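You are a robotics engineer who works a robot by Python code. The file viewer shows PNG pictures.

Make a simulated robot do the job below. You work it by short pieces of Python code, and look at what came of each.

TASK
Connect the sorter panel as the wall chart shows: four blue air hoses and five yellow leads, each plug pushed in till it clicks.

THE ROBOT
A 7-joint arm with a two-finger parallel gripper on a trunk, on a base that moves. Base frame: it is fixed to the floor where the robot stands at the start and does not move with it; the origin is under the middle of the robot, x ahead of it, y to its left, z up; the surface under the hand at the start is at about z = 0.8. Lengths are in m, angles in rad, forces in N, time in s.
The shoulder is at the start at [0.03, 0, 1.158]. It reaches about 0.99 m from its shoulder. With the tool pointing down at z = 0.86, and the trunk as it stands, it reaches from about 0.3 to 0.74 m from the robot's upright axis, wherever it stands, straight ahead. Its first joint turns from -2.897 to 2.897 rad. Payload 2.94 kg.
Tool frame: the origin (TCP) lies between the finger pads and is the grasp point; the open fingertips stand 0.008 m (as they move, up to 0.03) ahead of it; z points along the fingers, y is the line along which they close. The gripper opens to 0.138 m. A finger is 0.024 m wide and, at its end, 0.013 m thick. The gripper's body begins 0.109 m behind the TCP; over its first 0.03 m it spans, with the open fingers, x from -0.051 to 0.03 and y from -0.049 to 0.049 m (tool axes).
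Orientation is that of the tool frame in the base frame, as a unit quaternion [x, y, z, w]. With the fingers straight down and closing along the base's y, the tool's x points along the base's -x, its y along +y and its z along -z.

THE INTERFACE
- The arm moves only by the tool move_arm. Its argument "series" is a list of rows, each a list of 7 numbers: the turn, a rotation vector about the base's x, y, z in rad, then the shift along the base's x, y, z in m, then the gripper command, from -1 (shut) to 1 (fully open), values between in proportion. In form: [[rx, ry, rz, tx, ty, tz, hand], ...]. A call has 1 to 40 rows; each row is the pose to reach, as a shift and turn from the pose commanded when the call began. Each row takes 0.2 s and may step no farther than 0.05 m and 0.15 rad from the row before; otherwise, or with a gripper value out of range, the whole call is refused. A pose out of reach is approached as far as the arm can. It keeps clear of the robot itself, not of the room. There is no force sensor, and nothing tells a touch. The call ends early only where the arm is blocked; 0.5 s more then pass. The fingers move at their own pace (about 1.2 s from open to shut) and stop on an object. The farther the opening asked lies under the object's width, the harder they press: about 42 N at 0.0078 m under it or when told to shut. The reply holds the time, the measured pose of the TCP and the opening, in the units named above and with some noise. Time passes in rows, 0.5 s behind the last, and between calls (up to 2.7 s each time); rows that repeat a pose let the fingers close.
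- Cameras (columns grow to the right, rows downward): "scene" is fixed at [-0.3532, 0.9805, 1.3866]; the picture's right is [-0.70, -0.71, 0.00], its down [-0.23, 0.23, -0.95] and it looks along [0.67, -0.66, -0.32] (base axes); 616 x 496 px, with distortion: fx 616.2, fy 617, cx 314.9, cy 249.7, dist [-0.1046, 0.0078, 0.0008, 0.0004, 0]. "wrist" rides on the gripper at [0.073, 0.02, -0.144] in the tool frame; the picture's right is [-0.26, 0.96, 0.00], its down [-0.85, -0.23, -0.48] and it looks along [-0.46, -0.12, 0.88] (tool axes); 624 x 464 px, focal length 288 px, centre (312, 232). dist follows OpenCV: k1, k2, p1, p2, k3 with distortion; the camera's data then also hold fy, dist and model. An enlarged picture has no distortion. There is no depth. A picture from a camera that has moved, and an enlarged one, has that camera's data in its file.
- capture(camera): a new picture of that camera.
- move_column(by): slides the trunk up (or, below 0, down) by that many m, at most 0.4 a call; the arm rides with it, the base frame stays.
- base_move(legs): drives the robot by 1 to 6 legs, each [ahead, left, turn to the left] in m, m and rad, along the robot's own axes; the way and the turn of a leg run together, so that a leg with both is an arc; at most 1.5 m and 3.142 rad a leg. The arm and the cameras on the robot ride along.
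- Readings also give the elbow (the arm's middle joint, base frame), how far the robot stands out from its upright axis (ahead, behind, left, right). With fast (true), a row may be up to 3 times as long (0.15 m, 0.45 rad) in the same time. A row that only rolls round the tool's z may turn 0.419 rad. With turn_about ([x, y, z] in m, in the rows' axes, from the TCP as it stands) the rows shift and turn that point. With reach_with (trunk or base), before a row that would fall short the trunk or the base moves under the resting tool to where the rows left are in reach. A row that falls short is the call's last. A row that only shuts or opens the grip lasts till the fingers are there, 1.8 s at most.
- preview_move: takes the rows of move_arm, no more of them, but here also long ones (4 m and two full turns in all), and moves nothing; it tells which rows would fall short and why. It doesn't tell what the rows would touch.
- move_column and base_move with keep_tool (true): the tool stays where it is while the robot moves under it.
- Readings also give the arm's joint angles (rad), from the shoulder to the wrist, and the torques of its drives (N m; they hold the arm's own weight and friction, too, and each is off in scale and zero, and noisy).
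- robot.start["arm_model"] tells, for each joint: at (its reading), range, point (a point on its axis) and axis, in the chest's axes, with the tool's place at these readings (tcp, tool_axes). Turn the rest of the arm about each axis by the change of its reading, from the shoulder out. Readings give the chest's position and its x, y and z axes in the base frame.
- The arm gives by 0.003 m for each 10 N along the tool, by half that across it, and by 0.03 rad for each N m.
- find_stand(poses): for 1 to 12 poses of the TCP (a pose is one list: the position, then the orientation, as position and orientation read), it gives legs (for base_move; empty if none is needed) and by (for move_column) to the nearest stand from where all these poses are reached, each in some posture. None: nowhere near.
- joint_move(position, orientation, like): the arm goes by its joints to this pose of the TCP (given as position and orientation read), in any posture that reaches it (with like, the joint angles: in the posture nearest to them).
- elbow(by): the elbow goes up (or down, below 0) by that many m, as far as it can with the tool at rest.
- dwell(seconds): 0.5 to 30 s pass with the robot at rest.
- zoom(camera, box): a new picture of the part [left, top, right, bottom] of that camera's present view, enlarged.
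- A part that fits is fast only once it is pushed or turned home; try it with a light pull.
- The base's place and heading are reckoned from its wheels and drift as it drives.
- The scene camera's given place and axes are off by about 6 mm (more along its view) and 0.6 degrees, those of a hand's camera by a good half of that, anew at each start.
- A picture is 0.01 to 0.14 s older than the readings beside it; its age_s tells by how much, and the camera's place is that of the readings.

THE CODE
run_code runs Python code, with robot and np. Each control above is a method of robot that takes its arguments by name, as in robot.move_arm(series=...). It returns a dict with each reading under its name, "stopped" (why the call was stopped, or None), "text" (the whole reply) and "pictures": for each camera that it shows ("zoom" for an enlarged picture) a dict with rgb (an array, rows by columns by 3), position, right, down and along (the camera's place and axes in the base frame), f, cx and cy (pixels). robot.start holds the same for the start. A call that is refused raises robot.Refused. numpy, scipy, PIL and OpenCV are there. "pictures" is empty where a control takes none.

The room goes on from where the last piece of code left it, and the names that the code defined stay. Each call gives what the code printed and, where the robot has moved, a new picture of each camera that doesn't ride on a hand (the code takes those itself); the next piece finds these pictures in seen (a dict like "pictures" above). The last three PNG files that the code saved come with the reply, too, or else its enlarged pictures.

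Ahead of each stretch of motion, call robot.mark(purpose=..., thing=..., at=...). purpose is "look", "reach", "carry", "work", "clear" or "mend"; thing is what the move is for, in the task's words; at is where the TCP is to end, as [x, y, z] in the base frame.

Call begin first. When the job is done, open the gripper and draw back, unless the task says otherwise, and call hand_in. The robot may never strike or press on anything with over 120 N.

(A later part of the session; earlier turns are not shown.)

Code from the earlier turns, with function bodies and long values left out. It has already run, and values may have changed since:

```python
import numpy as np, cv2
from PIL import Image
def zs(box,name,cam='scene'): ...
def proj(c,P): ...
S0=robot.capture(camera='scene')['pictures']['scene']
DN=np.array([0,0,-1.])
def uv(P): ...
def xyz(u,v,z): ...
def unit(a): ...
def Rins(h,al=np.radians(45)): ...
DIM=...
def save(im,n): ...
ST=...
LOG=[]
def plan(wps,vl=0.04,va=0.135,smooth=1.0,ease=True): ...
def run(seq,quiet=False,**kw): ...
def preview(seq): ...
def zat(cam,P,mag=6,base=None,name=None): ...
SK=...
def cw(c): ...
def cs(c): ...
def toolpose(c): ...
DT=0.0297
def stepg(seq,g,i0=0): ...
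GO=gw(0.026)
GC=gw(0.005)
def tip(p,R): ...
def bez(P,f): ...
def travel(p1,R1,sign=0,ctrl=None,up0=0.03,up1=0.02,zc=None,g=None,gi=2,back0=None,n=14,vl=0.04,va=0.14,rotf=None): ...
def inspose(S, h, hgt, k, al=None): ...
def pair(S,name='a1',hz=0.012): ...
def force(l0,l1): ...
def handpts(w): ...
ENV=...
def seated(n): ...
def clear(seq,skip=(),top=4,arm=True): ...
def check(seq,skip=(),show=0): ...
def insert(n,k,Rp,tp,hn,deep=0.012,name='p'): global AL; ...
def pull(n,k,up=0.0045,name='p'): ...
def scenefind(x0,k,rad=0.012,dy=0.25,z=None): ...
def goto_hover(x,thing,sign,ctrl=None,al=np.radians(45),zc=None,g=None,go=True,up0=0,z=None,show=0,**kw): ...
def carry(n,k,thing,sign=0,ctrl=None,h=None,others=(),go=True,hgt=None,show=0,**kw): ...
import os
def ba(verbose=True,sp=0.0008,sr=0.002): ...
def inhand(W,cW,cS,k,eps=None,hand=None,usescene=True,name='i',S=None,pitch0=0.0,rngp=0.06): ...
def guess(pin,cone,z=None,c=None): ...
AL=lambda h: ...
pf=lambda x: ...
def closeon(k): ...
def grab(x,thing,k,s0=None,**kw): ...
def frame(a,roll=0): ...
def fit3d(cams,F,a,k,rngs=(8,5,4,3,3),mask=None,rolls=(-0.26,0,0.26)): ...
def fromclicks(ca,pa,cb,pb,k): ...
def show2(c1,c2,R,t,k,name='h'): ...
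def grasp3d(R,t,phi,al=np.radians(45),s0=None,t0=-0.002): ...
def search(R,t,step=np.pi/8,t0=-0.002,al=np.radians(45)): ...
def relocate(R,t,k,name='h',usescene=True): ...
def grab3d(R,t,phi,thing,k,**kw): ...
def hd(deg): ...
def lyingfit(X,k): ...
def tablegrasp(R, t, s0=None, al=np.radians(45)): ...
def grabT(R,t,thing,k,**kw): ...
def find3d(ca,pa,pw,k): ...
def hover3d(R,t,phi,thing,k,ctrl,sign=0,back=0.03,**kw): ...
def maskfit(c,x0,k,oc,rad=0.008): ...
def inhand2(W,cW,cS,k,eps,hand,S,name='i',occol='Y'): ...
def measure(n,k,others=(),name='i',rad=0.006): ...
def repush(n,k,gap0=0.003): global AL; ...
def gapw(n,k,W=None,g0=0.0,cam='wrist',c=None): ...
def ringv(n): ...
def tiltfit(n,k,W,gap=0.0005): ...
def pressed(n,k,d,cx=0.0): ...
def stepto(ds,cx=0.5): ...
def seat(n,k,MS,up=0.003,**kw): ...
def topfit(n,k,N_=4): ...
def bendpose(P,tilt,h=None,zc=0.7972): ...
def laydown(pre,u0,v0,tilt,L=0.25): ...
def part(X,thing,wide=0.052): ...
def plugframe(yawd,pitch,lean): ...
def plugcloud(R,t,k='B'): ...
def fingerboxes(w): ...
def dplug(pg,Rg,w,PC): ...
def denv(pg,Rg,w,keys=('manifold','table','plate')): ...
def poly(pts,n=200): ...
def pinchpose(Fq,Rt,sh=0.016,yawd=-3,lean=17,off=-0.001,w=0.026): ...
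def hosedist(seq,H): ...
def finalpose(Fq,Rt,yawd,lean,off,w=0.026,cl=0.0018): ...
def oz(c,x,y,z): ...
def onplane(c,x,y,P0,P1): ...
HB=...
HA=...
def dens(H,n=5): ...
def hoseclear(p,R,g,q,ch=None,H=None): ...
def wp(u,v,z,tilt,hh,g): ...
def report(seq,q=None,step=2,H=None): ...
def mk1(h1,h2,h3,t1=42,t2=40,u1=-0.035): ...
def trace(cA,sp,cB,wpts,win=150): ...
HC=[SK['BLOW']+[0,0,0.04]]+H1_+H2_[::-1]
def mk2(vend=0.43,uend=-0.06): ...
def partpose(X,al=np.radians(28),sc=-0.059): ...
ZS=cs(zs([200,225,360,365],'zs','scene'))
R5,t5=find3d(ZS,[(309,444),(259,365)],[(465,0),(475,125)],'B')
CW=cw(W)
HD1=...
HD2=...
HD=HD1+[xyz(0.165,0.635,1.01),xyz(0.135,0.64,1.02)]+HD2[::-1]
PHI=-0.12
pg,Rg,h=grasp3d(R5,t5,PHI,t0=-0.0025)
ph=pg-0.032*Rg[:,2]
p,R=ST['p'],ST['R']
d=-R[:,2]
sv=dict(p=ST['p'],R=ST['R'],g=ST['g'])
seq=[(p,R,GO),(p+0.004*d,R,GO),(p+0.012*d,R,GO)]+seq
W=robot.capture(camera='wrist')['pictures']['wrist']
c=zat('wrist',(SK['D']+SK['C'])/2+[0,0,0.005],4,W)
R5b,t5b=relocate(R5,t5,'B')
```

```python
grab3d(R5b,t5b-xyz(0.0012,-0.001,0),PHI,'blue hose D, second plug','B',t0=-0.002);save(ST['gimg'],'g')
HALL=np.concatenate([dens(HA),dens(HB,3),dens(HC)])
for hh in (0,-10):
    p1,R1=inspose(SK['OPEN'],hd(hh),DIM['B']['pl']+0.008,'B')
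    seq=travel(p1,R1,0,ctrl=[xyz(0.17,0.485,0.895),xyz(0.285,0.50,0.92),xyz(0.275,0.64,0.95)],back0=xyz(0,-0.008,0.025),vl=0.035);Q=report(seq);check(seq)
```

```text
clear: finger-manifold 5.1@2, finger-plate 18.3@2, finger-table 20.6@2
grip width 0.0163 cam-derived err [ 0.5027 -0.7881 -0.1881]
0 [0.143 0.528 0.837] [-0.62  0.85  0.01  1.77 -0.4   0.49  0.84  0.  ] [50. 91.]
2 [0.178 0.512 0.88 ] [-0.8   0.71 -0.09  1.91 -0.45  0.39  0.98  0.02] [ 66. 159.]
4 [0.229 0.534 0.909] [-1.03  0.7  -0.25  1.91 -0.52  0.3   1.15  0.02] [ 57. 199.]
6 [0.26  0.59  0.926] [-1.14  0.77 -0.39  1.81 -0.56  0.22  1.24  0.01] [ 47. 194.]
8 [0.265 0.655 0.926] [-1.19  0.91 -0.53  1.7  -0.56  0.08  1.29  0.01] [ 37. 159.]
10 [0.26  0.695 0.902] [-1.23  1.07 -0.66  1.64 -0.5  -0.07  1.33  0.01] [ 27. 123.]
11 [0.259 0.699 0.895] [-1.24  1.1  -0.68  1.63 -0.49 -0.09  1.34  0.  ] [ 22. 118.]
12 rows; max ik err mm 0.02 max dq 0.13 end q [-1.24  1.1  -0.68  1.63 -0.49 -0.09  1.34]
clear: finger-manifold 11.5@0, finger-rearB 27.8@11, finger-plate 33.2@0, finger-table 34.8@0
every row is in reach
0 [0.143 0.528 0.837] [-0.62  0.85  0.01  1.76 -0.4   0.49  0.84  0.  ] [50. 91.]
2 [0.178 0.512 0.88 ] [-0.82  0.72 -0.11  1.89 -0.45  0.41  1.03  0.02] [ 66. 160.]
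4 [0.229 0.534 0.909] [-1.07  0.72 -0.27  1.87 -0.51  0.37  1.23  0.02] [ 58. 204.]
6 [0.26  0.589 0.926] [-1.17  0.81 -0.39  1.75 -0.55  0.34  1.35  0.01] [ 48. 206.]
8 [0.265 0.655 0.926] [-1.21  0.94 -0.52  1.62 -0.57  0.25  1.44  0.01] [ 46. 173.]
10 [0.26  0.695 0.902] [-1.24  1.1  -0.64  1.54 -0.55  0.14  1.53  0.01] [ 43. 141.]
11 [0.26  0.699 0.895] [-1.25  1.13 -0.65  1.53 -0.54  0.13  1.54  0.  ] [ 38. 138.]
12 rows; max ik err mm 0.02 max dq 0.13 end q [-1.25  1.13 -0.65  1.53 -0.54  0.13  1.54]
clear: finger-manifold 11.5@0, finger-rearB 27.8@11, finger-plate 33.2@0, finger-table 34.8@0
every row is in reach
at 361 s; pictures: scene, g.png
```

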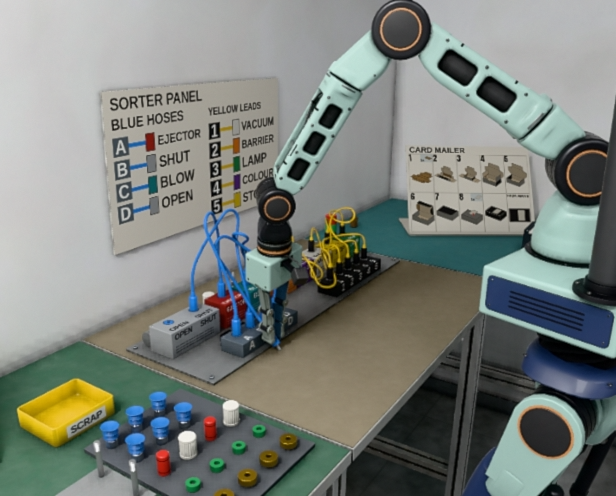

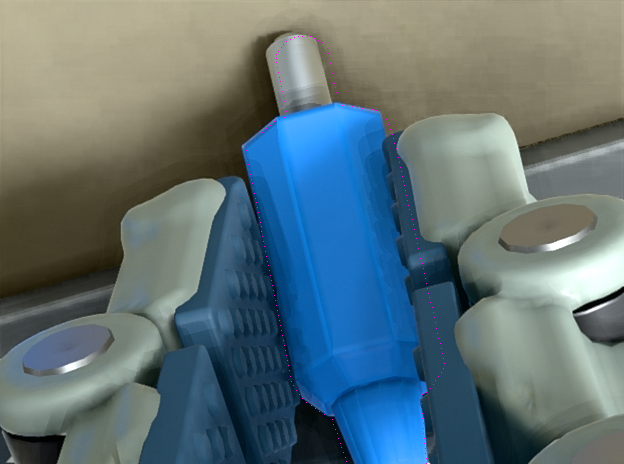

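```python
ENV['tray']=([0.37,0.2,0.8],[0.7,0.58,0.865])
CT=[xyz(0.16,0.43,0.875),xyz(0.33,0.46,0.90),xyz(0.29,0.65,0.95)];B0=xyz(0,-0.01,0.022)
p1,R1=inspose(SK['OPEN'],hd(-16),DIM['B']['pl']+0.008,'B')
seq=travel(p1,R1,0,ctrl=CT,back0=B0,vl=0.035);Q=report(seq,step=1);ok=check(seq);clear(seq[3:],top=6)
```

```text
0 [0.142 0.525 0.835] [-0.62  0.85  0.01  1.77 -0.4   0.48  0.84  0.  ] [53. 91.]
1 [0.152 0.506 0.852] [-0.71  0.78 -0.04  1.87 -0.42  0.44  0.93  0.01] [ 69. 127.]
2 [0.171 0.489 0.863] [-0.85  0.74 -0.12  1.94 -0.44  0.39  1.05  0.02] [ 88. 165.]
3 [0.197 0.482 0.875] [-1.    0.72 -0.21  1.97 -0.46  0.36  1.18  0.02] [ 98. 197.]
4 [0.224 0.489 0.886] [-1.12  0.73 -0.27  1.94 -0.47  0.37  1.28  0.02] [ 98. 221.]
5 [0.248 0.506 0.897] [-1.2   0.75 -0.33  1.88 -0.48  0.39  1.35  0.01] [ 90. 234.]
6 [0.265 0.532 0.907] [-1.23  0.79 -0.36  1.8  -0.49  0.41  1.39  0.01] [ 81. 237.]
7 [0.276 0.561 0.915] [-1.25  0.83 -0.4   1.73 -0.5   0.43  1.42  0.  ] [ 73. 232.]
8 [0.28  0.593 0.921] [-1.24  0.88 -0.43  1.65 -0.51  0.42  1.44  0.  ] [ 68. 220.]
9 [0.28  0.626 0.924] [-1.23  0.93 -0.46  1.58 -0.52  0.41  1.46  0.  ] [ 68. 203.]
10 [0.274 0.658 0.923] [-1.22  0.99 -0.51  1.53 -0.53  0.37  1.49  0.01] [ 59. 183.]
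11 [0.266 0.684 0.915] [-1.23  1.06 -0.57  1.48 -0.53  0.32  1.54  0.01] [ 53. 162.]
12 [0.261 0.695 0.902] [-1.23  1.12 -0.6   1.46 -0.53  0.28  1.58  0.01] [ 51. 151.]
13 [0.26  0.699 0.895] [-1.24  1.14 -0.62  1.45 -0.53  0.27  1.6   0.  ] [ 47. 147.]
13 [0.26  0.699 0.895] [-1.24  1.14 -0.62  1.45 -0.53  0.27  1.6   0.  ] [ 47. 147.]
14 rows; max ik err mm 0.02 max dq 0.15 end q [-1.24  1.14 -0.62  1.45 -0.53  0.27  1.6 ]
clear: finger-manifold 14.4@0, finger-rearB 27.8@13, finger-plate 31.1@0, finger-table 32.2@0
every row is in reach
clear: finger-rearB 27.8@10, finger-plugSHUT 41.7@10, finger-cyl 56.6@10, finger-manifold 70.7@0, finger-table 70.8@0, finger-plugA 77.5@3
at 361 s; pictures: scene
```

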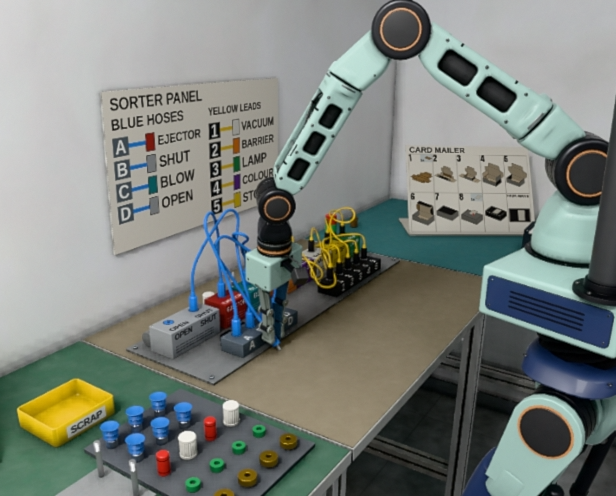

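```python
MS=carry('OPEN','B','blue hose plug to OPEN',0,ctrl=CT,h=hd(-16),others=[],back0=B0)
```

```text
roll 0.23
14 rows; max ik err mm 0.02 max dq 0.15 end q [-1.24  1.14 -0.62  1.45 -0.53  0.27  1.6 ]
clear: finger-manifold 14.4@0, finger-rearB 27.8@13, finger-plate 31.1@0, finger-table 32.2@0
every row is in reach
t 363.7 pos [0.6001 0.4162 0.9166] err mm [1.3489 0.6298 0.5677] rot mrad [ 0.4547 -3.1172  2.2938] w 0.0161 
 q [-1.241  1.136 -0.614  1.457 -0.539  0.269  1.606] tq [0.46, -16.46, -6.21, -7.73, -0.29, -0.05, -0.06] chest [0.0009 0.0003 1.2064]
cam-derived err [ 1.4537 -0.0921 -0.0937] [-0.7727  1.8154  4.3261]
OPEN [-0.4167  0.3785] 0.0095 0.03 0.74 True
eps [ 0.0594 -0.1755  0.1404 -0.1407 -0.1926 -0.1803]
in-hand change [  0.   0.   0. -80.   0.] [  0.8217   0.1877  -1.2556 -63.0821  27.8633]
tip-socket (u,v,z) mm [ 0.4187 -1.1517  7.3965] tilt (u,v) mrad [-10.1868 -70.0103]
at 364 s; pictures: scene, w.png, i.png
```

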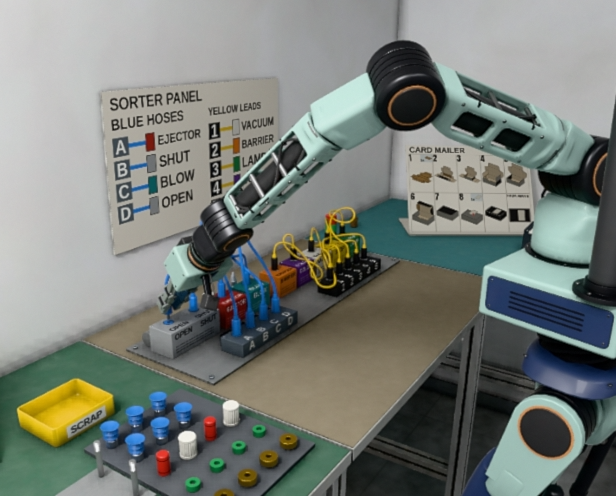

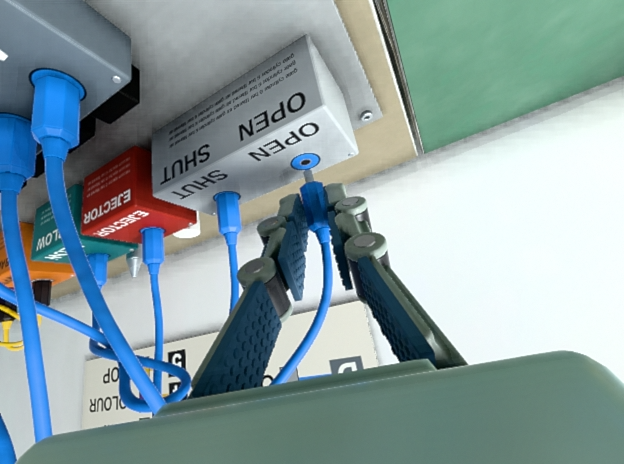

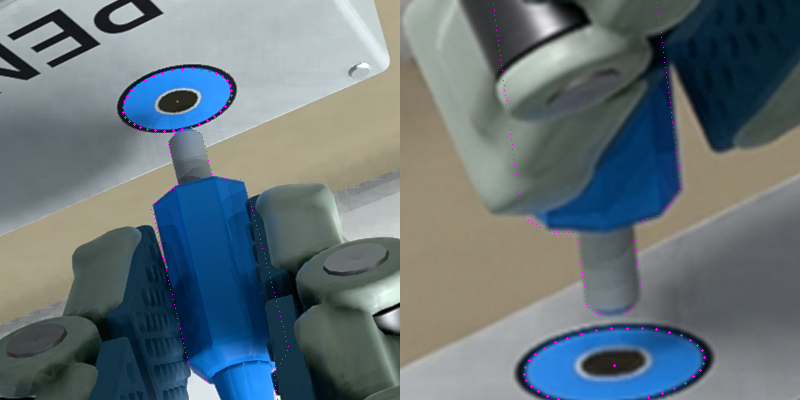

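```python
W=robot.capture(camera='wrist')['pictures']['wrist'];print('gaps',[(n,round(float(gapw(n,'B',W)[0]),2)) for n in ['A','SHUT','EJECTOR']])
c=zat('wrist',SK['A']+[0,0,0.005],4,W);save(c['rgb'],'za')
seat('OPEN','B',MS)
```

```text
gaps [('A', 1.75), ('SHUT', 0.05), ('EJECTOR', -0.6)]
cam-derived err [ 1.6731 -1.0672 11.6883] [  2.5005 -18.963    3.4308]
push force [ 0.6042  2.138  15.1222] tool above seat mm -0.3 w 0.0161
cam-derived err [ 0.3499  0.677  -2.7032] [-0.5595  4.67    3.7455]
pull force [-0.2605  1.711  -7.146 ] tool above seat mm 0.3
gap pushed -0.60 pulled -0.60
at 372 s; pictures: scene, za.png, p.png
```

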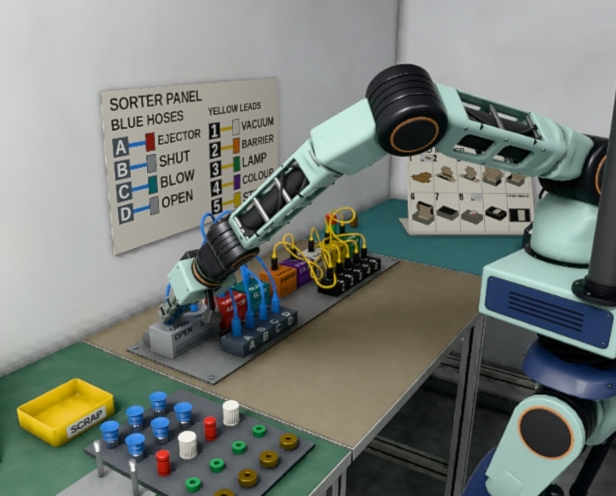

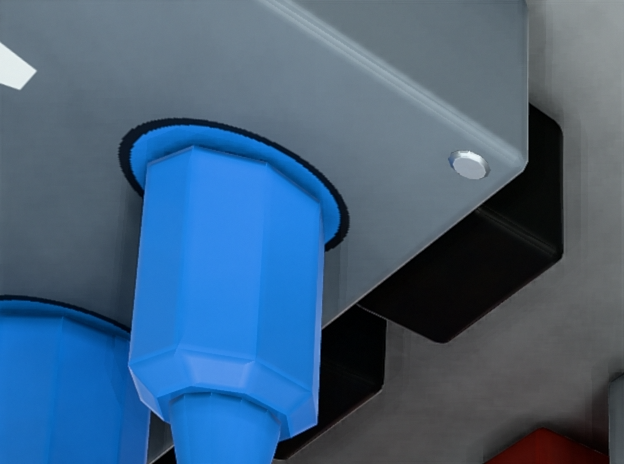

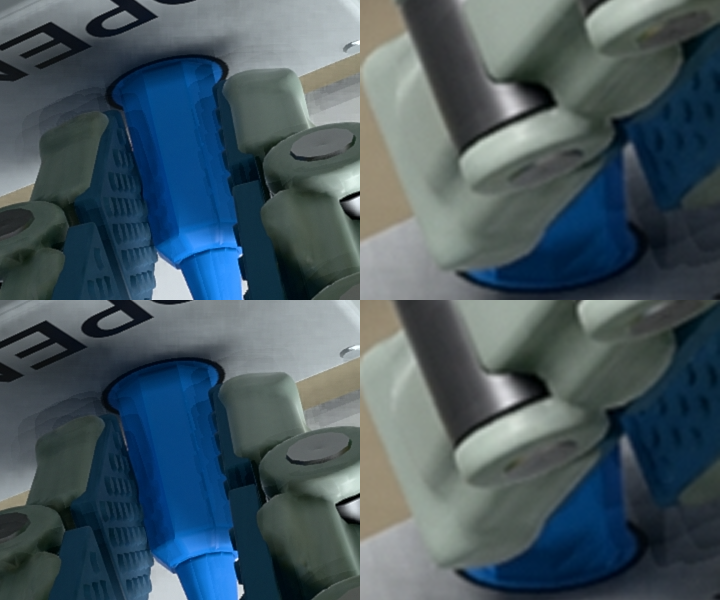

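```python
seated('OPEN')
W=robot.capture(camera='wrist')['pictures']['wrist'];print('gaps',[(n,round(float(gapw(n,'B',W)[0]),2)) for n in ['A','B','SHUT','EJECTOR']])
z1=zs([225,298,290,350],'zs','scene');save(W['rgb'],'w')
c=zat('wrist',(SK['A']+SK['B'])/2+[0,0,0.01],3,W);save(c['rgb'],'za')
```

```text
gaps [('A', 1.7), ('B', 0.45), ('SHUT', -0.6), ('EJECTOR', -0.6)]
at 372 s; pictures: zs.png, w.png, za.png
```

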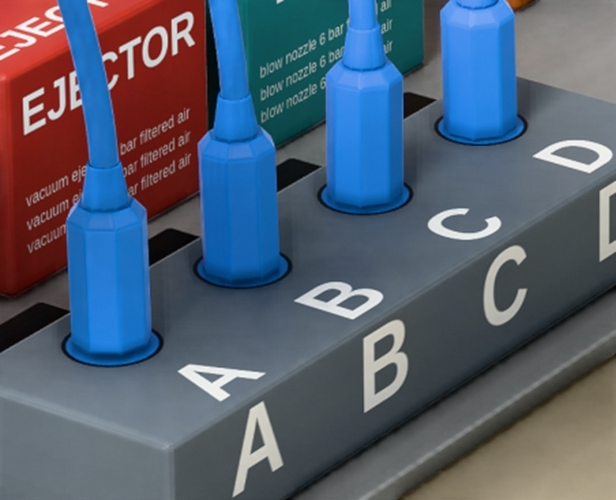

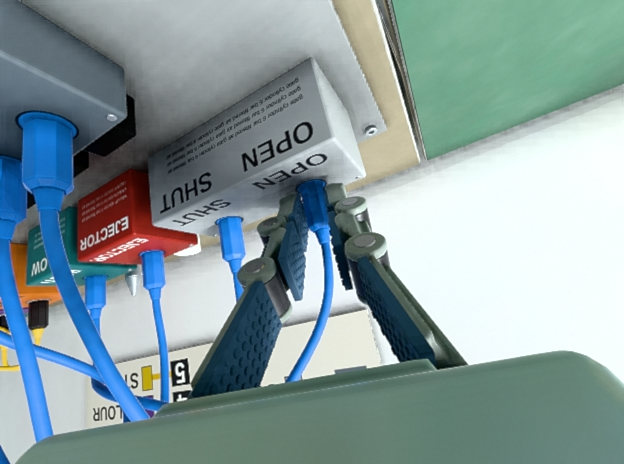

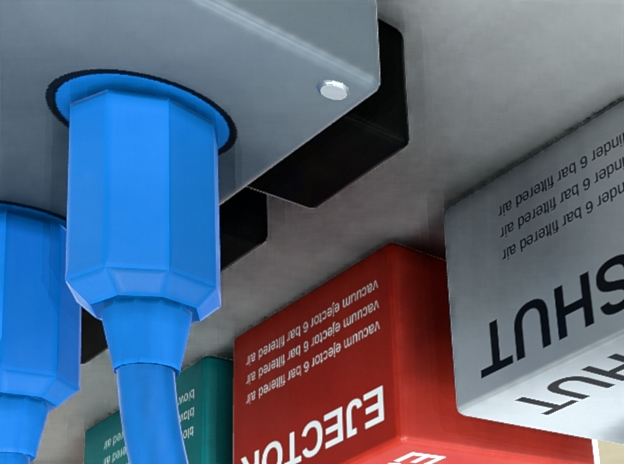

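```python
p,R=ST['p'],ST['R'];d=-R[:,2]
seq=[(p,R,GO)]+[(p+f*d,R,GO) for f in(0.004,0.014,0.03,0.042)]
check(seq)
robot.mark(purpose='clear',thing='plug in socket OPEN',at=[float(v) for v in seq[-1][0]]);run(seq,quiet=True)
W=robot.capture(camera='wrist')['pictures']['wrist'];save(W['rgb'],'w');G=[(n,gapw(n,'B',W)) for n in ['OPEN','SHUT','EJECTOR']];print([(n,round(float(g[0]),2)) for n,g in G])
c=zat('wrist',(SK['OPEN']+SK['SHUT'])/2+[0,0,0.005],4,W);save(c['rgb'],'za');ZS=cs(zs([140,180,340,360],'zs','scene'))
```

```text
5 rows; max ik err mm 0.00 max dq 0.04 end q [-1.41  1.14 -0.74  1.59 -0.51  0.2   1.71]
clear: finger-plugOPEN 1.6@0, finger-rearB 10.0@0, finger-plugSHUT 33.5@0, finger-cyl 41.0@0
every row is in reach
[('OPEN', 0.2), ('SHUT', -0.6), ('EJECTOR', -0.6)]
at 374 s; pictures: scene, w.png, za.png, zs.png
```

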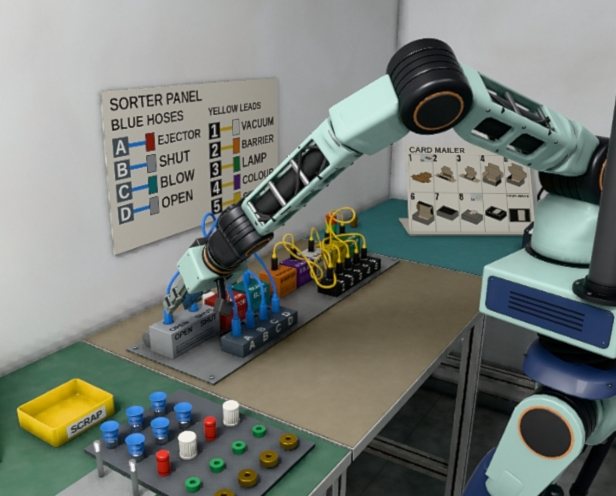

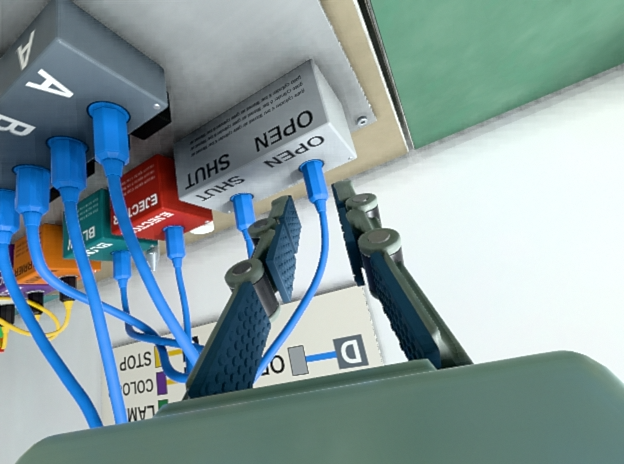

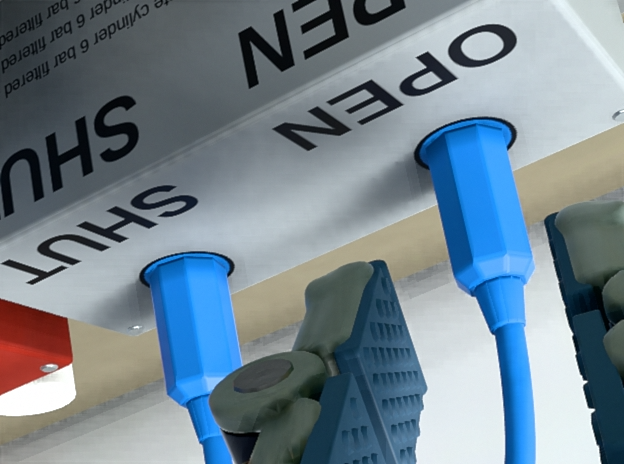

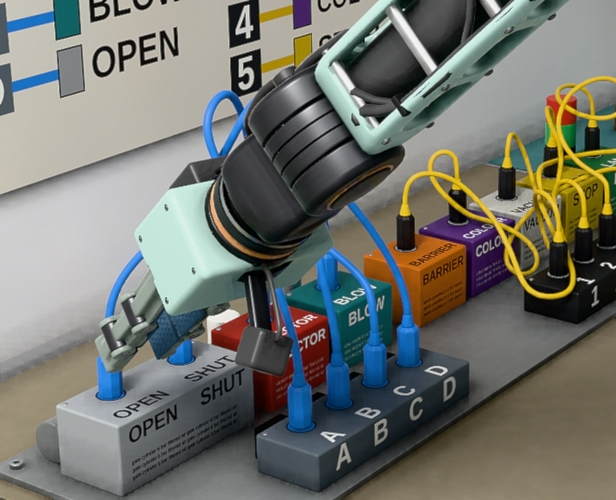

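```python
def upfit(n,k,W,gap):
    S=SK[n];c1=cw(zat('wrist',S+[0,0,0.015],4,W));c2=cs(zat('scene',S+[0,0,0.015],6,S0))
    R,t=fit3d([c1,c2,c2],S+[0,0,gap],DN.astype(float),k,rngs=(6,4,3,3));show2(c1,c2,R,t,k)
    nn=uv(R[:,2]);print('flat heading deg',np.degrees(np.arctan2(-nn[0],-nn[1]))%45,'socket',uv(S));return R,t
RA,tA=upfit('A','B',W,0.0014)
```

```text
  roll -0.26 -> -0.42 res 0.51
  roll 0.00 -> 0.00 res 0.42
  roll 0.26 -> 0.14 res 0.62
F [0.1854 0.5903 0.8377] axis [ 0.0443 -0.0405 -0.9982] roll 0.001528741650574421
flat heading deg 44.963959410354164 socket [0.1844 0.5909 0.8352]
at 374 s; pictures: h.png
```

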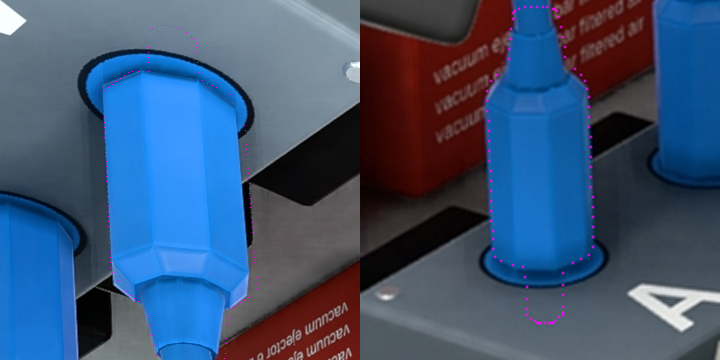

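```python
def upgrasp(n,gap,h,s0=-0.015):
    R=Rins(h);T=SK[n]+[0,0,gap-s0]-0.0015*unit(h)
    return T-DT*R[:,2],R
pg,Rg=upgrasp('A',0.0017,hd(0));ph=pg-0.026*Rg[:,2]
for hm in (0,):
    seq=travel(ph,Rg,0,up0=0,up1=0,ctrl=[xyz(0.285,0.60,0.965),xyz(0.27,0.50,0.95),xyz(0.185,0.52,0.915)],vl=0.033)
    Q=report(seq,step=1);ok=check(seq);clear([(pg,Rg,GO)],arm=False)
```

```text
0 [0.269 0.656 0.914] [-1.43  1.11 -0.74  1.63 -0.57  0.19  1.75  0.  ] [ 54. 193.]
1 [0.271 0.631 0.928] [-1.5   1.06 -0.78  1.73 -0.58  0.15  1.76  0.01] [ 54. 215.]
2 [0.27  0.603 0.937] [-1.58  1.02 -0.83  1.83 -0.59  0.11  1.77  0.01] [ 52. 234.]
3 [0.263 0.576 0.94 ] [-1.67  1.01 -0.89  1.94 -0.59  0.04  1.78  0.02] [ 53. 250.]
4 [0.249 0.553 0.937] [-1.75  1.02 -0.95  2.05 -0.57 -0.07  1.77  0.02] [ 55. 260.]
5 [0.23  0.54  0.926] [-1.79  1.08 -1.    2.14 -0.55 -0.2   1.75  0.02] [ 55. 259.]
6 [0.209 0.541 0.909] [-1.77  1.15 -1.02  2.19 -0.52 -0.35  1.72  0.02] [ 49. 247.]
7 [0.194 0.553 0.89 ] [-1.71  1.23 -1.02  2.19 -0.49 -0.46  1.69  0.01] [ 34. 227.]
8 [0.187 0.565 0.876] [-1.67  1.28 -1.02  2.16 -0.48 -0.52  1.68  0.01] [ 22. 211.]
9 [0.184 0.571 0.87 ] [-1.65  1.3  -1.02  2.14 -0.48 -0.54  1.67  0.  ] [ 18. 204.]
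9 [0.184 0.571 0.87 ] [-1.65  1.3  -1.02  2.14 -0.48 -0.54  1.67  0.  ] [ 18. 204.]
10 rows; max ik err mm 0.02 max dq 0.14 end q [-1.65  1.3  -1.02  2.14 -0.48 -0.54  1.67]
clear: finger-plugA 6.5@9, finger-plugB 10.7@9, finger-manifold 28.2@9, finger-plugOPEN 35.6@0
every row is in reach
clear: finger-plugB 3.6@0, finger-plugA 4.5@0, finger-manifold 9.8@0, finger-plate 41.4@0
at 374 s; pictures: scene
```

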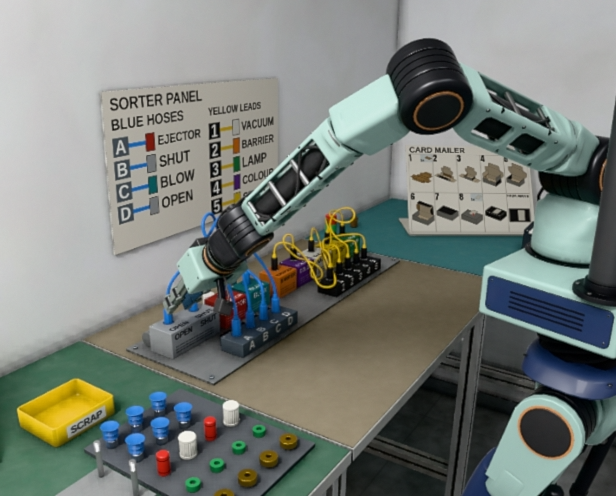

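```python
robot.mark(purpose='mend',thing='plug in socket A, which stands proud',at=[float(v) for v in pg]);run(seq)
W=robot.capture(camera='wrist')['pictures']['wrist'];save(W['rgb'],'w');p_,R_=toolpose(W);print('cam-derived err',uv(p_-ST['p'])*1e3)
print([(n,round(float(gapw(n,'B',W)[0]),2)) for n in 'ABCD'])
RA,tA=upfit('A','B',W,0.0015);ZS=cs(zs([140,180,340,360],'zs','scene'))
```

```text
t 376.4 pos [0.4914 0.307  0.8909] err mm [-0.8941  0.1231 -0.4179] rot mrad [-0.1218 -4.044  -1.991 ] w 0.0255 
 q [-1.667  1.326 -1.035  2.147 -0.494 -0.552  1.712] tq [-0.22, -11.4, -8.47, -0.63, 0.46, 0.27, 0.08] chest [0.0003 0.0003 1.2072]
cam-derived err [ 0.7453 -0.0027  0.2155]
[('A', 1.65), ('B', 0.4), ('C', 0.4), ('D', -0.6)]
  roll -0.26 -> -0.03 res 0.32
  roll 0.00 -> 0.12 res 0.40
  roll 0.26 -> 0.24 res 0.33
F [0.1839 0.5918 0.8368] axis [ 0.003  -0.0152 -0.9999] roll -0.03026272171402576
flat heading deg 1.7354069336625741 socket [0.1844 0.5909 0.8352]
at 376 s; pictures: scene, w.png, h.png, zs.png
```

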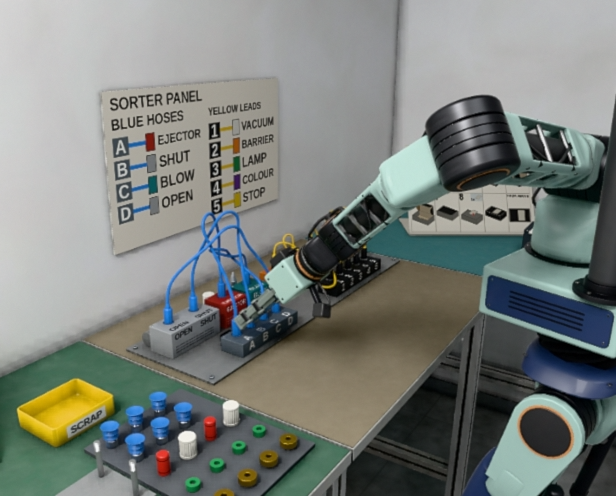

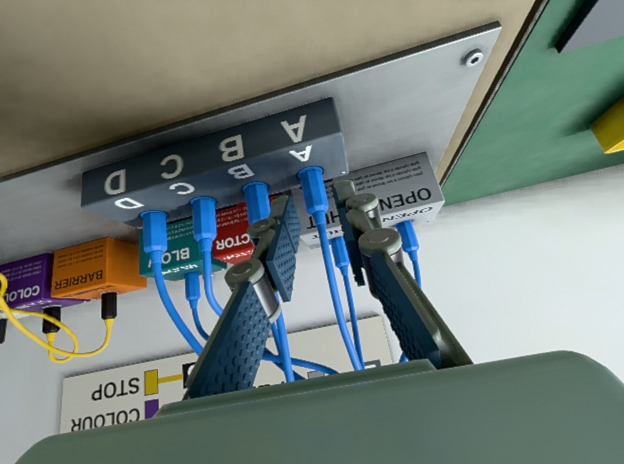

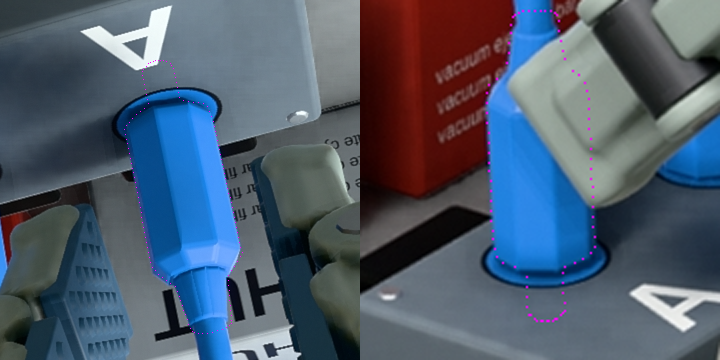

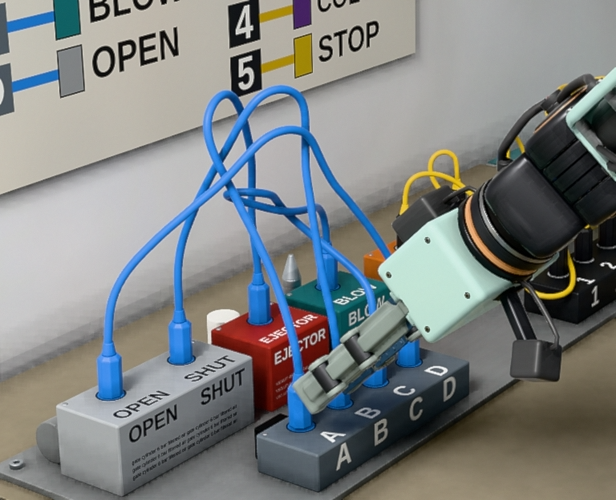

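```python
def redo(n,k,pg,Rg,gap=0.0013,deep=0.012,up=0.002):
    S=SK[n];g=ST['g']
    robot.mark(purpose='mend',thing='grip the plug in socket '+n,at=[float(v) for v in pg])
    seq=stepg(plan([(pg-0.012*Rg[:,2],Rg,0),(pg,Rg,0)],vl=0.012,smooth=0.4),g)
    r=run(seq+[(pg,Rg,g),(pg,Rg,GC)],quiet=True);L0=LOG[-1];W0,_,_=pair(S,'p0');print('w',r['width'],'gap',gapw(n,k,W0)[0])
    at=lambda dz:(pg+[0,0,dz],Rg,GC)
    robot.mark(purpose='work',thing='push the plug home in socket '+n,at=[float(v) for v in at(-gap)[0]])
    run([at(-gap-d_) for d_ in(deep*0.25,deep*0.6,deep*0.9,deep)],quiet=True);W1,_,_=pair(S,'p1');print('push',force(L0,LOG[-1]),'gap',gapw(n,k,W1)[0])
    robot.mark(purpose='work',thing='light pull on the plug in socket '+n,at=[float(v) for v in at(-gap+up)[0]])
    run([at(-gap+d_) for d_ in(-0.005,0,up)],quiet=True);W2,_,_=pair(S,'p2');print('pull',force(L0,LOG[-1]),'gap',gapw(n,k,W2)[0])
    A=[np.array(Image.open('p%d.png'%i))[20:300] for i in range(3)];[os.remove('p%d.png'%i) for i in range(3)];save(np.concatenate(A,0),'p')
pg,Rg=upgrasp('A',0.0017,hd(0));pg=pg+xyz(-0.0007,0.0004,0)
redo('A','B',pg,Rg)
```

```text
cam-derived err [ 1.9701 -0.0026  0.1063] [ 1.1666 -2.7541 -1.2682]
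w 0.0172 gap 1.6500000000000012
cam-derived err [ 0.6891 -1.5491 10.2379] [  9.8726 -23.3345  -1.414 ]
push [ 0.3075 -4.4669 19.4345] gap -0.6
cam-derived err [ 1.0071 -0.2564 -0.9849] [0.0579 0.9598 1.063 ]
pull [-0.2523 -1.8596 -3.2416] gap -0.6
at 380 s; pictures: scene, p.png
```

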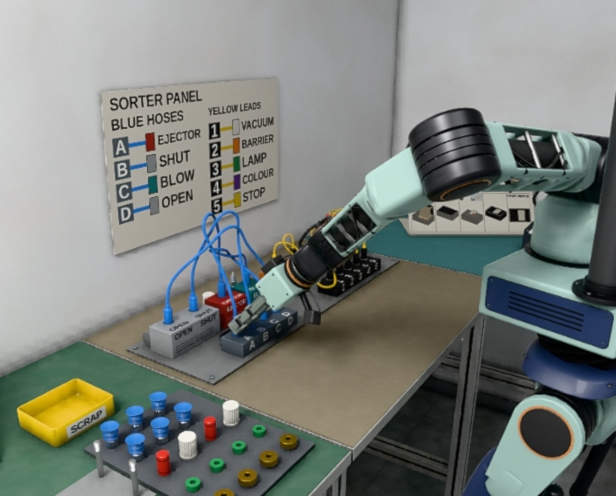

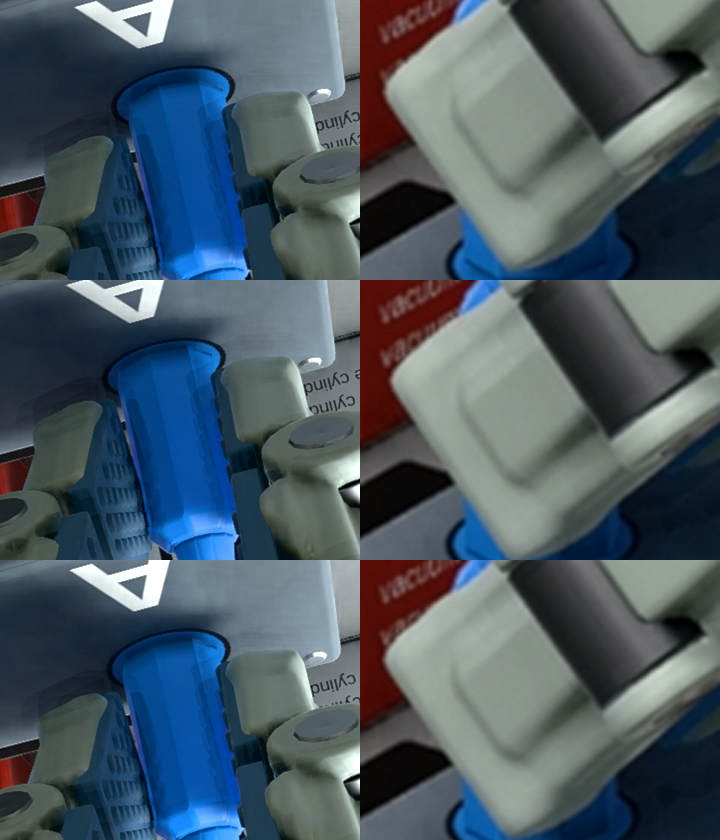

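```python
p,R=ST['p']+[0,0,-0.002],ST['R'];d=-R[:,2]
seq=[(p,R,GC),(p,R,GO)]+[(p+f*d,R,GO) for f in(0.004,0.014,0.03,0.042)]
robot.mark(purpose='clear',thing='plug in socket A',at=[float(v) for v in seq[-1][0]]);run(seq,quiet=True)
W=robot.capture(camera='wrist')['pictures']['wrist'];save(W['rgb'],'w');G=[(n,gapw(n,'B',W)) for n in 'ABCD'];print([(n,round(float(g[0]),2)) for n,g in G])
c=zat('wrist',(SK['B']+SK['C'])/2+[0,0,0.005],2.6,W);save(c['rgb'],'za');z1=zs([225,298,290,350],'zs','scene')
```

```text
[('A', 0.3), ('B', 0.4), ('C', 0.4), ('D', -0.6)]
at 382 s; pictures: scene, w.png, za.png, zs.png
```

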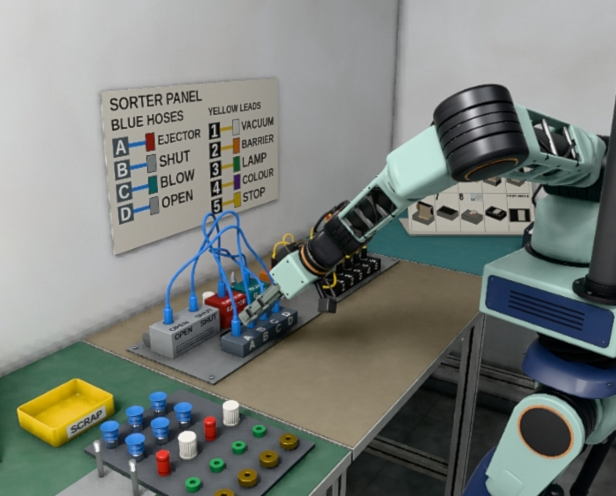

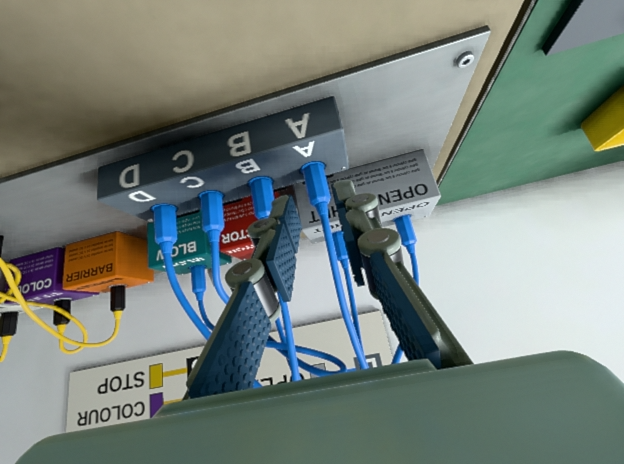

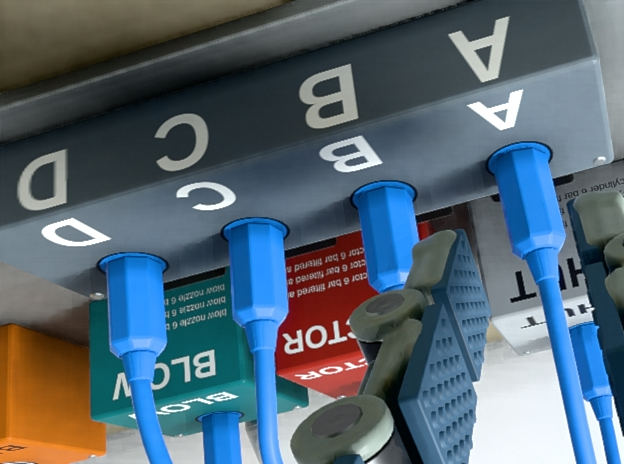

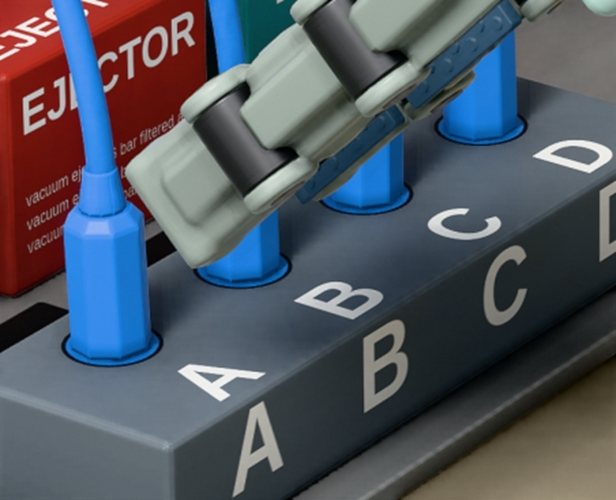

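```python
p,R=ST['p'],ST['R']
seq=plan([wp(0.17,0.515,0.905,38,2,GO),wp(0.05,0.495,0.90,25,3,GO),wp(-0.12,0.495,0.895,30,0,GO),wp(-0.262,0.515,0.885,42,-8,GO)],vl=0.04,smooth=1.2)
Q=report(seq,step=1);ok=check(seq)
pe_,Re_,_=seq[-1];cam=pe_+Re_@np.array([0.073,0.02,-0.144]);print('cam',uv(cam))
```

```text
0 [0.175 0.548 0.886] [-1.68  1.24 -1.05  2.22 -0.58 -0.57  1.7   0.01] [ 36. 219.]
1 [0.155 0.528 0.895] [-1.64  1.14 -1.06  2.29 -0.72 -0.6   1.69  0.01] [ 58. 226.]
2 [0.129 0.513 0.9  ] [-1.57  1.06 -1.08  2.32 -0.86 -0.63  1.68  0.01] [ 73. 229.]
3 [0.096 0.505 0.901] [-1.49  1.03 -1.1   2.34 -0.98 -0.68  1.66  0.01] [ 83. 231.]
4 [0.062 0.5   0.9  ] [-1.4   1.02 -1.12  2.35 -1.06 -0.74  1.63  0.01] [ 89. 236.]
5 [0.026 0.497 0.899] [-1.31  1.03 -1.14  2.36 -1.09 -0.8   1.57  0.01] [ 99. 248.]
6 [-0.01   0.495  0.898] [-1.22  1.05 -1.15  2.37 -1.08 -0.87  1.49  0.01] [117. 265.]
7 [-0.046  0.495  0.897] [-1.12  1.08 -1.16  2.37 -1.06 -0.94  1.41  0.01] [142. 285.]
8 [-0.082  0.496  0.896] [-1.02  1.11 -1.17  2.37 -1.03 -1.01  1.33  0.01] [169. 299.]
9 [-0.118  0.498  0.894] [-0.92  1.15 -1.16  2.35 -0.99 -1.08  1.26  0.01] [197. 305.]
10 [-0.154  0.501  0.892] [-0.81  1.18 -1.15  2.33 -0.94 -1.14  1.19  0.01] [228. 304.]
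11 [-0.19   0.505  0.89 ] [-0.71  1.22 -1.14  2.31 -0.88 -1.19  1.14  0.01] [255. 299.]
12 [-0.226  0.51   0.887] [-0.62  1.26 -1.12  2.27 -0.82 -1.24  1.11  0.01] [279. 291.]
13 [-0.251  0.514  0.886] [-0.55  1.29 -1.11  2.23 -0.77 -1.27  1.09  0.01] [296. 286.]
14 [-0.262  0.515  0.885] [-0.52  1.3  -1.1   2.22 -0.76 -1.29  1.08  0.  ] [304. 283.]
14 [-0.262  0.515  0.885] [-0.52  1.3  -1.1   2.22 -0.76 -1.29  1.08  0.  ] [304. 283.]
15 rows; max ik err mm 0.01 max dq 0.14 end q [-0.52  1.3  -1.1   2.22 -0.76 -1.29  1.08]
clear: finger-plugB 31.3@0, finger-plugA 31.7@0, finger-manifold 46.4@0, finger-plugC 54.4@0
every row is in reach
cam [-0.2185  0.349   0.9652]
at 382 s; pictures: scene
```

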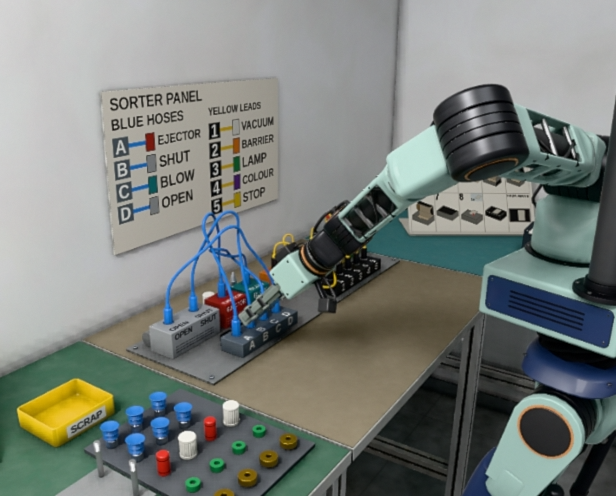

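```python
seq=plan([wp(0.17,0.515,0.905,38,2,GO),wp(0.05,0.495,0.91,27,3,GO),wp(-0.12,0.495,0.925,35,0,GO),wp(-0.275,0.51,0.945,48,-8,GO)],vl=0.04,smooth=1.2)
if check(seq):
    robot.mark(purpose='look',thing='the yellow plugs, whether all are flush',at=[float(v) for v in seq[-1][0]]);run(seq)
    W=robot.capture(camera='wrist')['pictures']['wrist'];save(W['rgb'],'w')
    def feet(names,k,W,name,N_=3):
        T=[]
        for n in names:
            cs_=[zat('wrist',SK[n]+[0,0,0.004],6,W) for i in range(N_)];c=dict(cs_[0]);c['rgb']=np.mean([x['rgb'] for x in cs_],0).astype(np.uint8);c=cw(c)
            g=gapw(n,k,c=c);print(n,'%.2f'%g[0],end='; ');q=proj(c,SK[n]+[0,0,0.008]);s=2.0*((SK[n]-c['position'])@c['along'])/0.29
            up=proj(c,SK[n]+[0,0,0.03])-q;ang=np.degrees(np.arctan2(up[0],-up[1]));A=cv2.getRotationMatrix2D((float(q[0]),float(q[1])),ang,s);A[:,2]+=np.array([130,190])-q
            im=cv2.warpAffine(c['rgb'],A,(260,340),flags=cv2.INTER_CUBIC);im=np.ascontiguousarray(np.clip((im/255.)**0.6*255,0,255).astype(np.uint8));cv2.putText(im,n,(4,330),0,0.6,(255,0,255),2);T.append(im)
        save(np.concatenate(T,1),name)
    feet('12345','Y',W,'f1');feet(['BARRIER','COLOUR','VACUUM','STOP','LAMP'],'Y',W,'f2')
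```

```text
15 rows; max ik err mm 0.01 max dq 0.14 end q [-0.5   1.21 -1.18  2.29 -0.78 -1.38  1.03]
clear: finger-plugB 31.9@0, finger-plugA 32.3@0, finger-manifold 47.0@0, finger-plugC 54.6@0
every row is in reach
t 385.8 pos [ 0.5375 -0.1515  0.9662] err mm [-0.3729 -0.101   1.3268] rot mrad [ 1.8427 -1.6535  5.1022] w 0.0252 
 q [-0.489  1.203 -1.173  2.288 -0.784 -1.384  1.019] tq [-0.32, -10.91, -7.16, -1.73, 0.94, -0.5, -0.02] chest [ 0.0005 -0.0006  1.208 ]
1 0.65; 2 0.65; 3 0.75; 4 0.75; 5 0.55; BARRIER 0.50; COLOUR 0.25; VACUUM 2.35; STOP 0.25; LAMP 0.60;
at 386 s; pictures: scene, w.png, f1.png, f2.png
```

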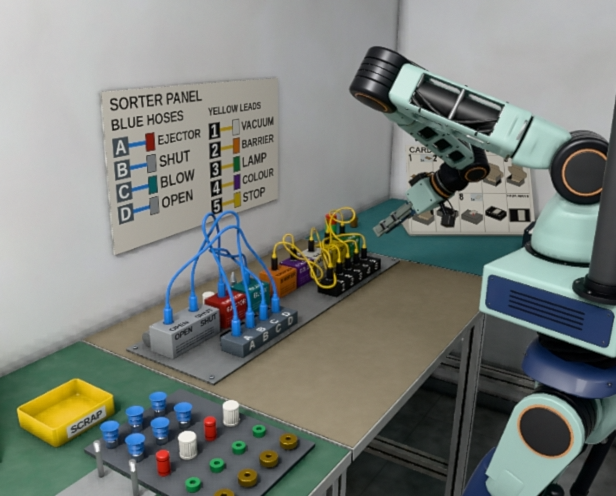

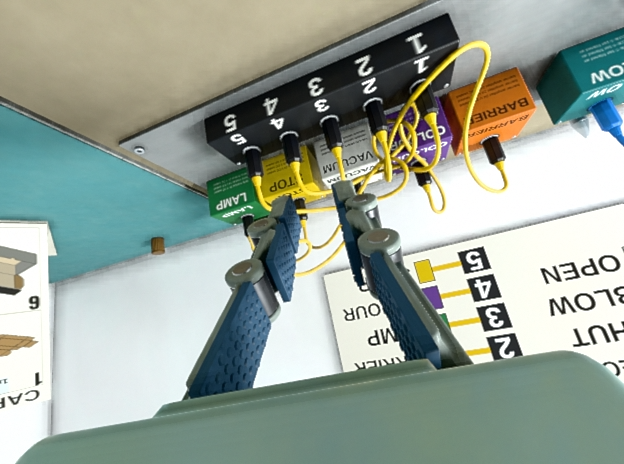

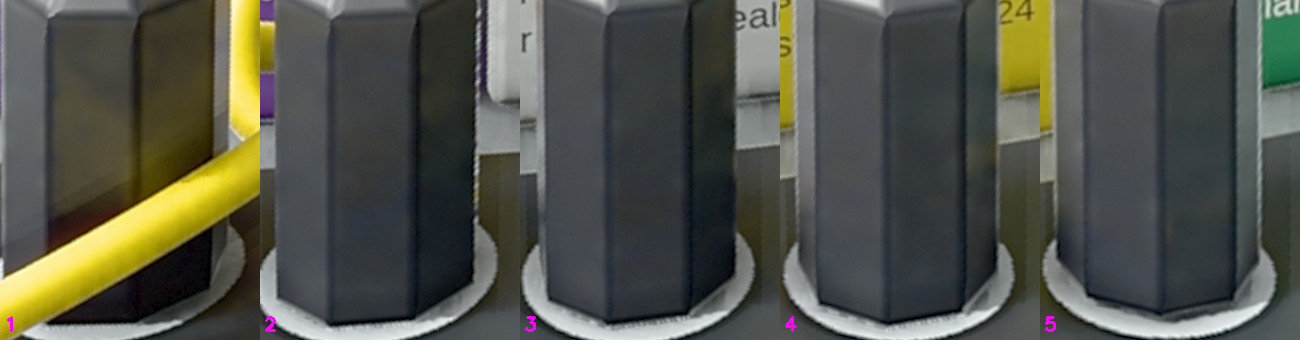

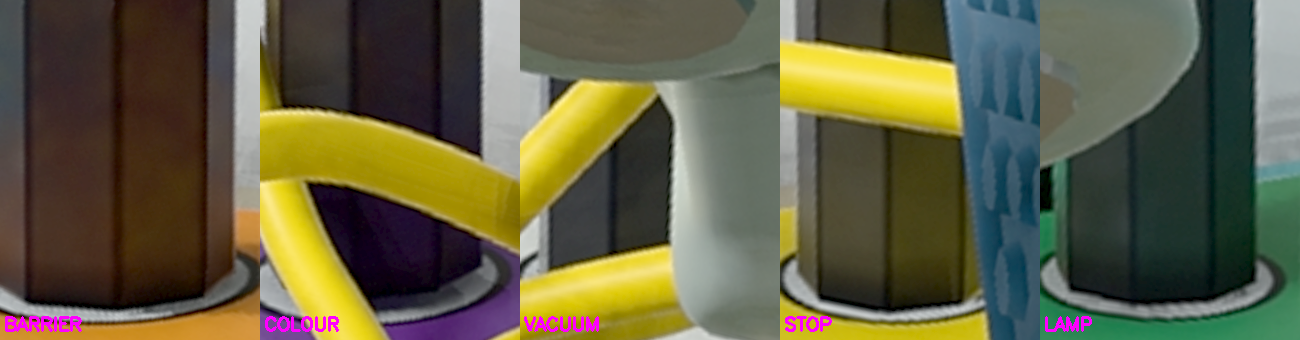

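```python
def foot(n,W,cam='wrist',N_=4,size=(320,260),pxmm=13):
    base=W if cam=='wrist' else S0
    cs_=[zat(cam,SK[n]+[0,0,0.008],6,base) for i in range(N_)];c=dict(cs_[0]);c['rgb']=np.mean([x['rgb'] for x in cs_],0).astype(np.uint8);c=cw(c) if cam=='wrist' else cs(c)
    q=proj(c,SK[n]);up=proj(c,SK[n]+[0,0,0.03])-q;d=unit(np.r_[(c['position']-SK[n])[:2],0]);l=np.cross([0,0,1],d);s=pxmm/np.linalg.norm(proj(c,SK[n]+0.001*l)-q)
    ang=np.degrees(np.arctan2(up[0],-up[1]));A=cv2.getRotationMatrix2D((float(q[0]),float(q[1])),ang,s);A[:,2]+=np.array([size[0]/2,size[1]-110])-q
    im=cv2.warpAffine(c['rgb'],A,size,flags=cv2.INTER_CUBIC);im=np.ascontiguousarray(np.clip((im/255.)**0.6*255,0,255).astype(np.uint8));cv2.putText(im,n,(4,size[1]-8),0,0.6,(255,0,255),2);return im
save(np.concatenate([foot(n,W,size=(300,560)) for n in '2345'],1),'f1')
save(np.concatenate([foot(n,W,size=(300,560)) for n in ['BARRIER','COLOUR','STOP','LAMP']],1),'f2')
save(np.concatenate([foot(n,W,'scene',size=(240,560),pxmm=10) for n in ['BARRIER','COLOUR','VACUUM','STOP','LAMP']],1),'f3')
```

```text
at 386 s; pictures: f1.png, f2.png, f3.png
```

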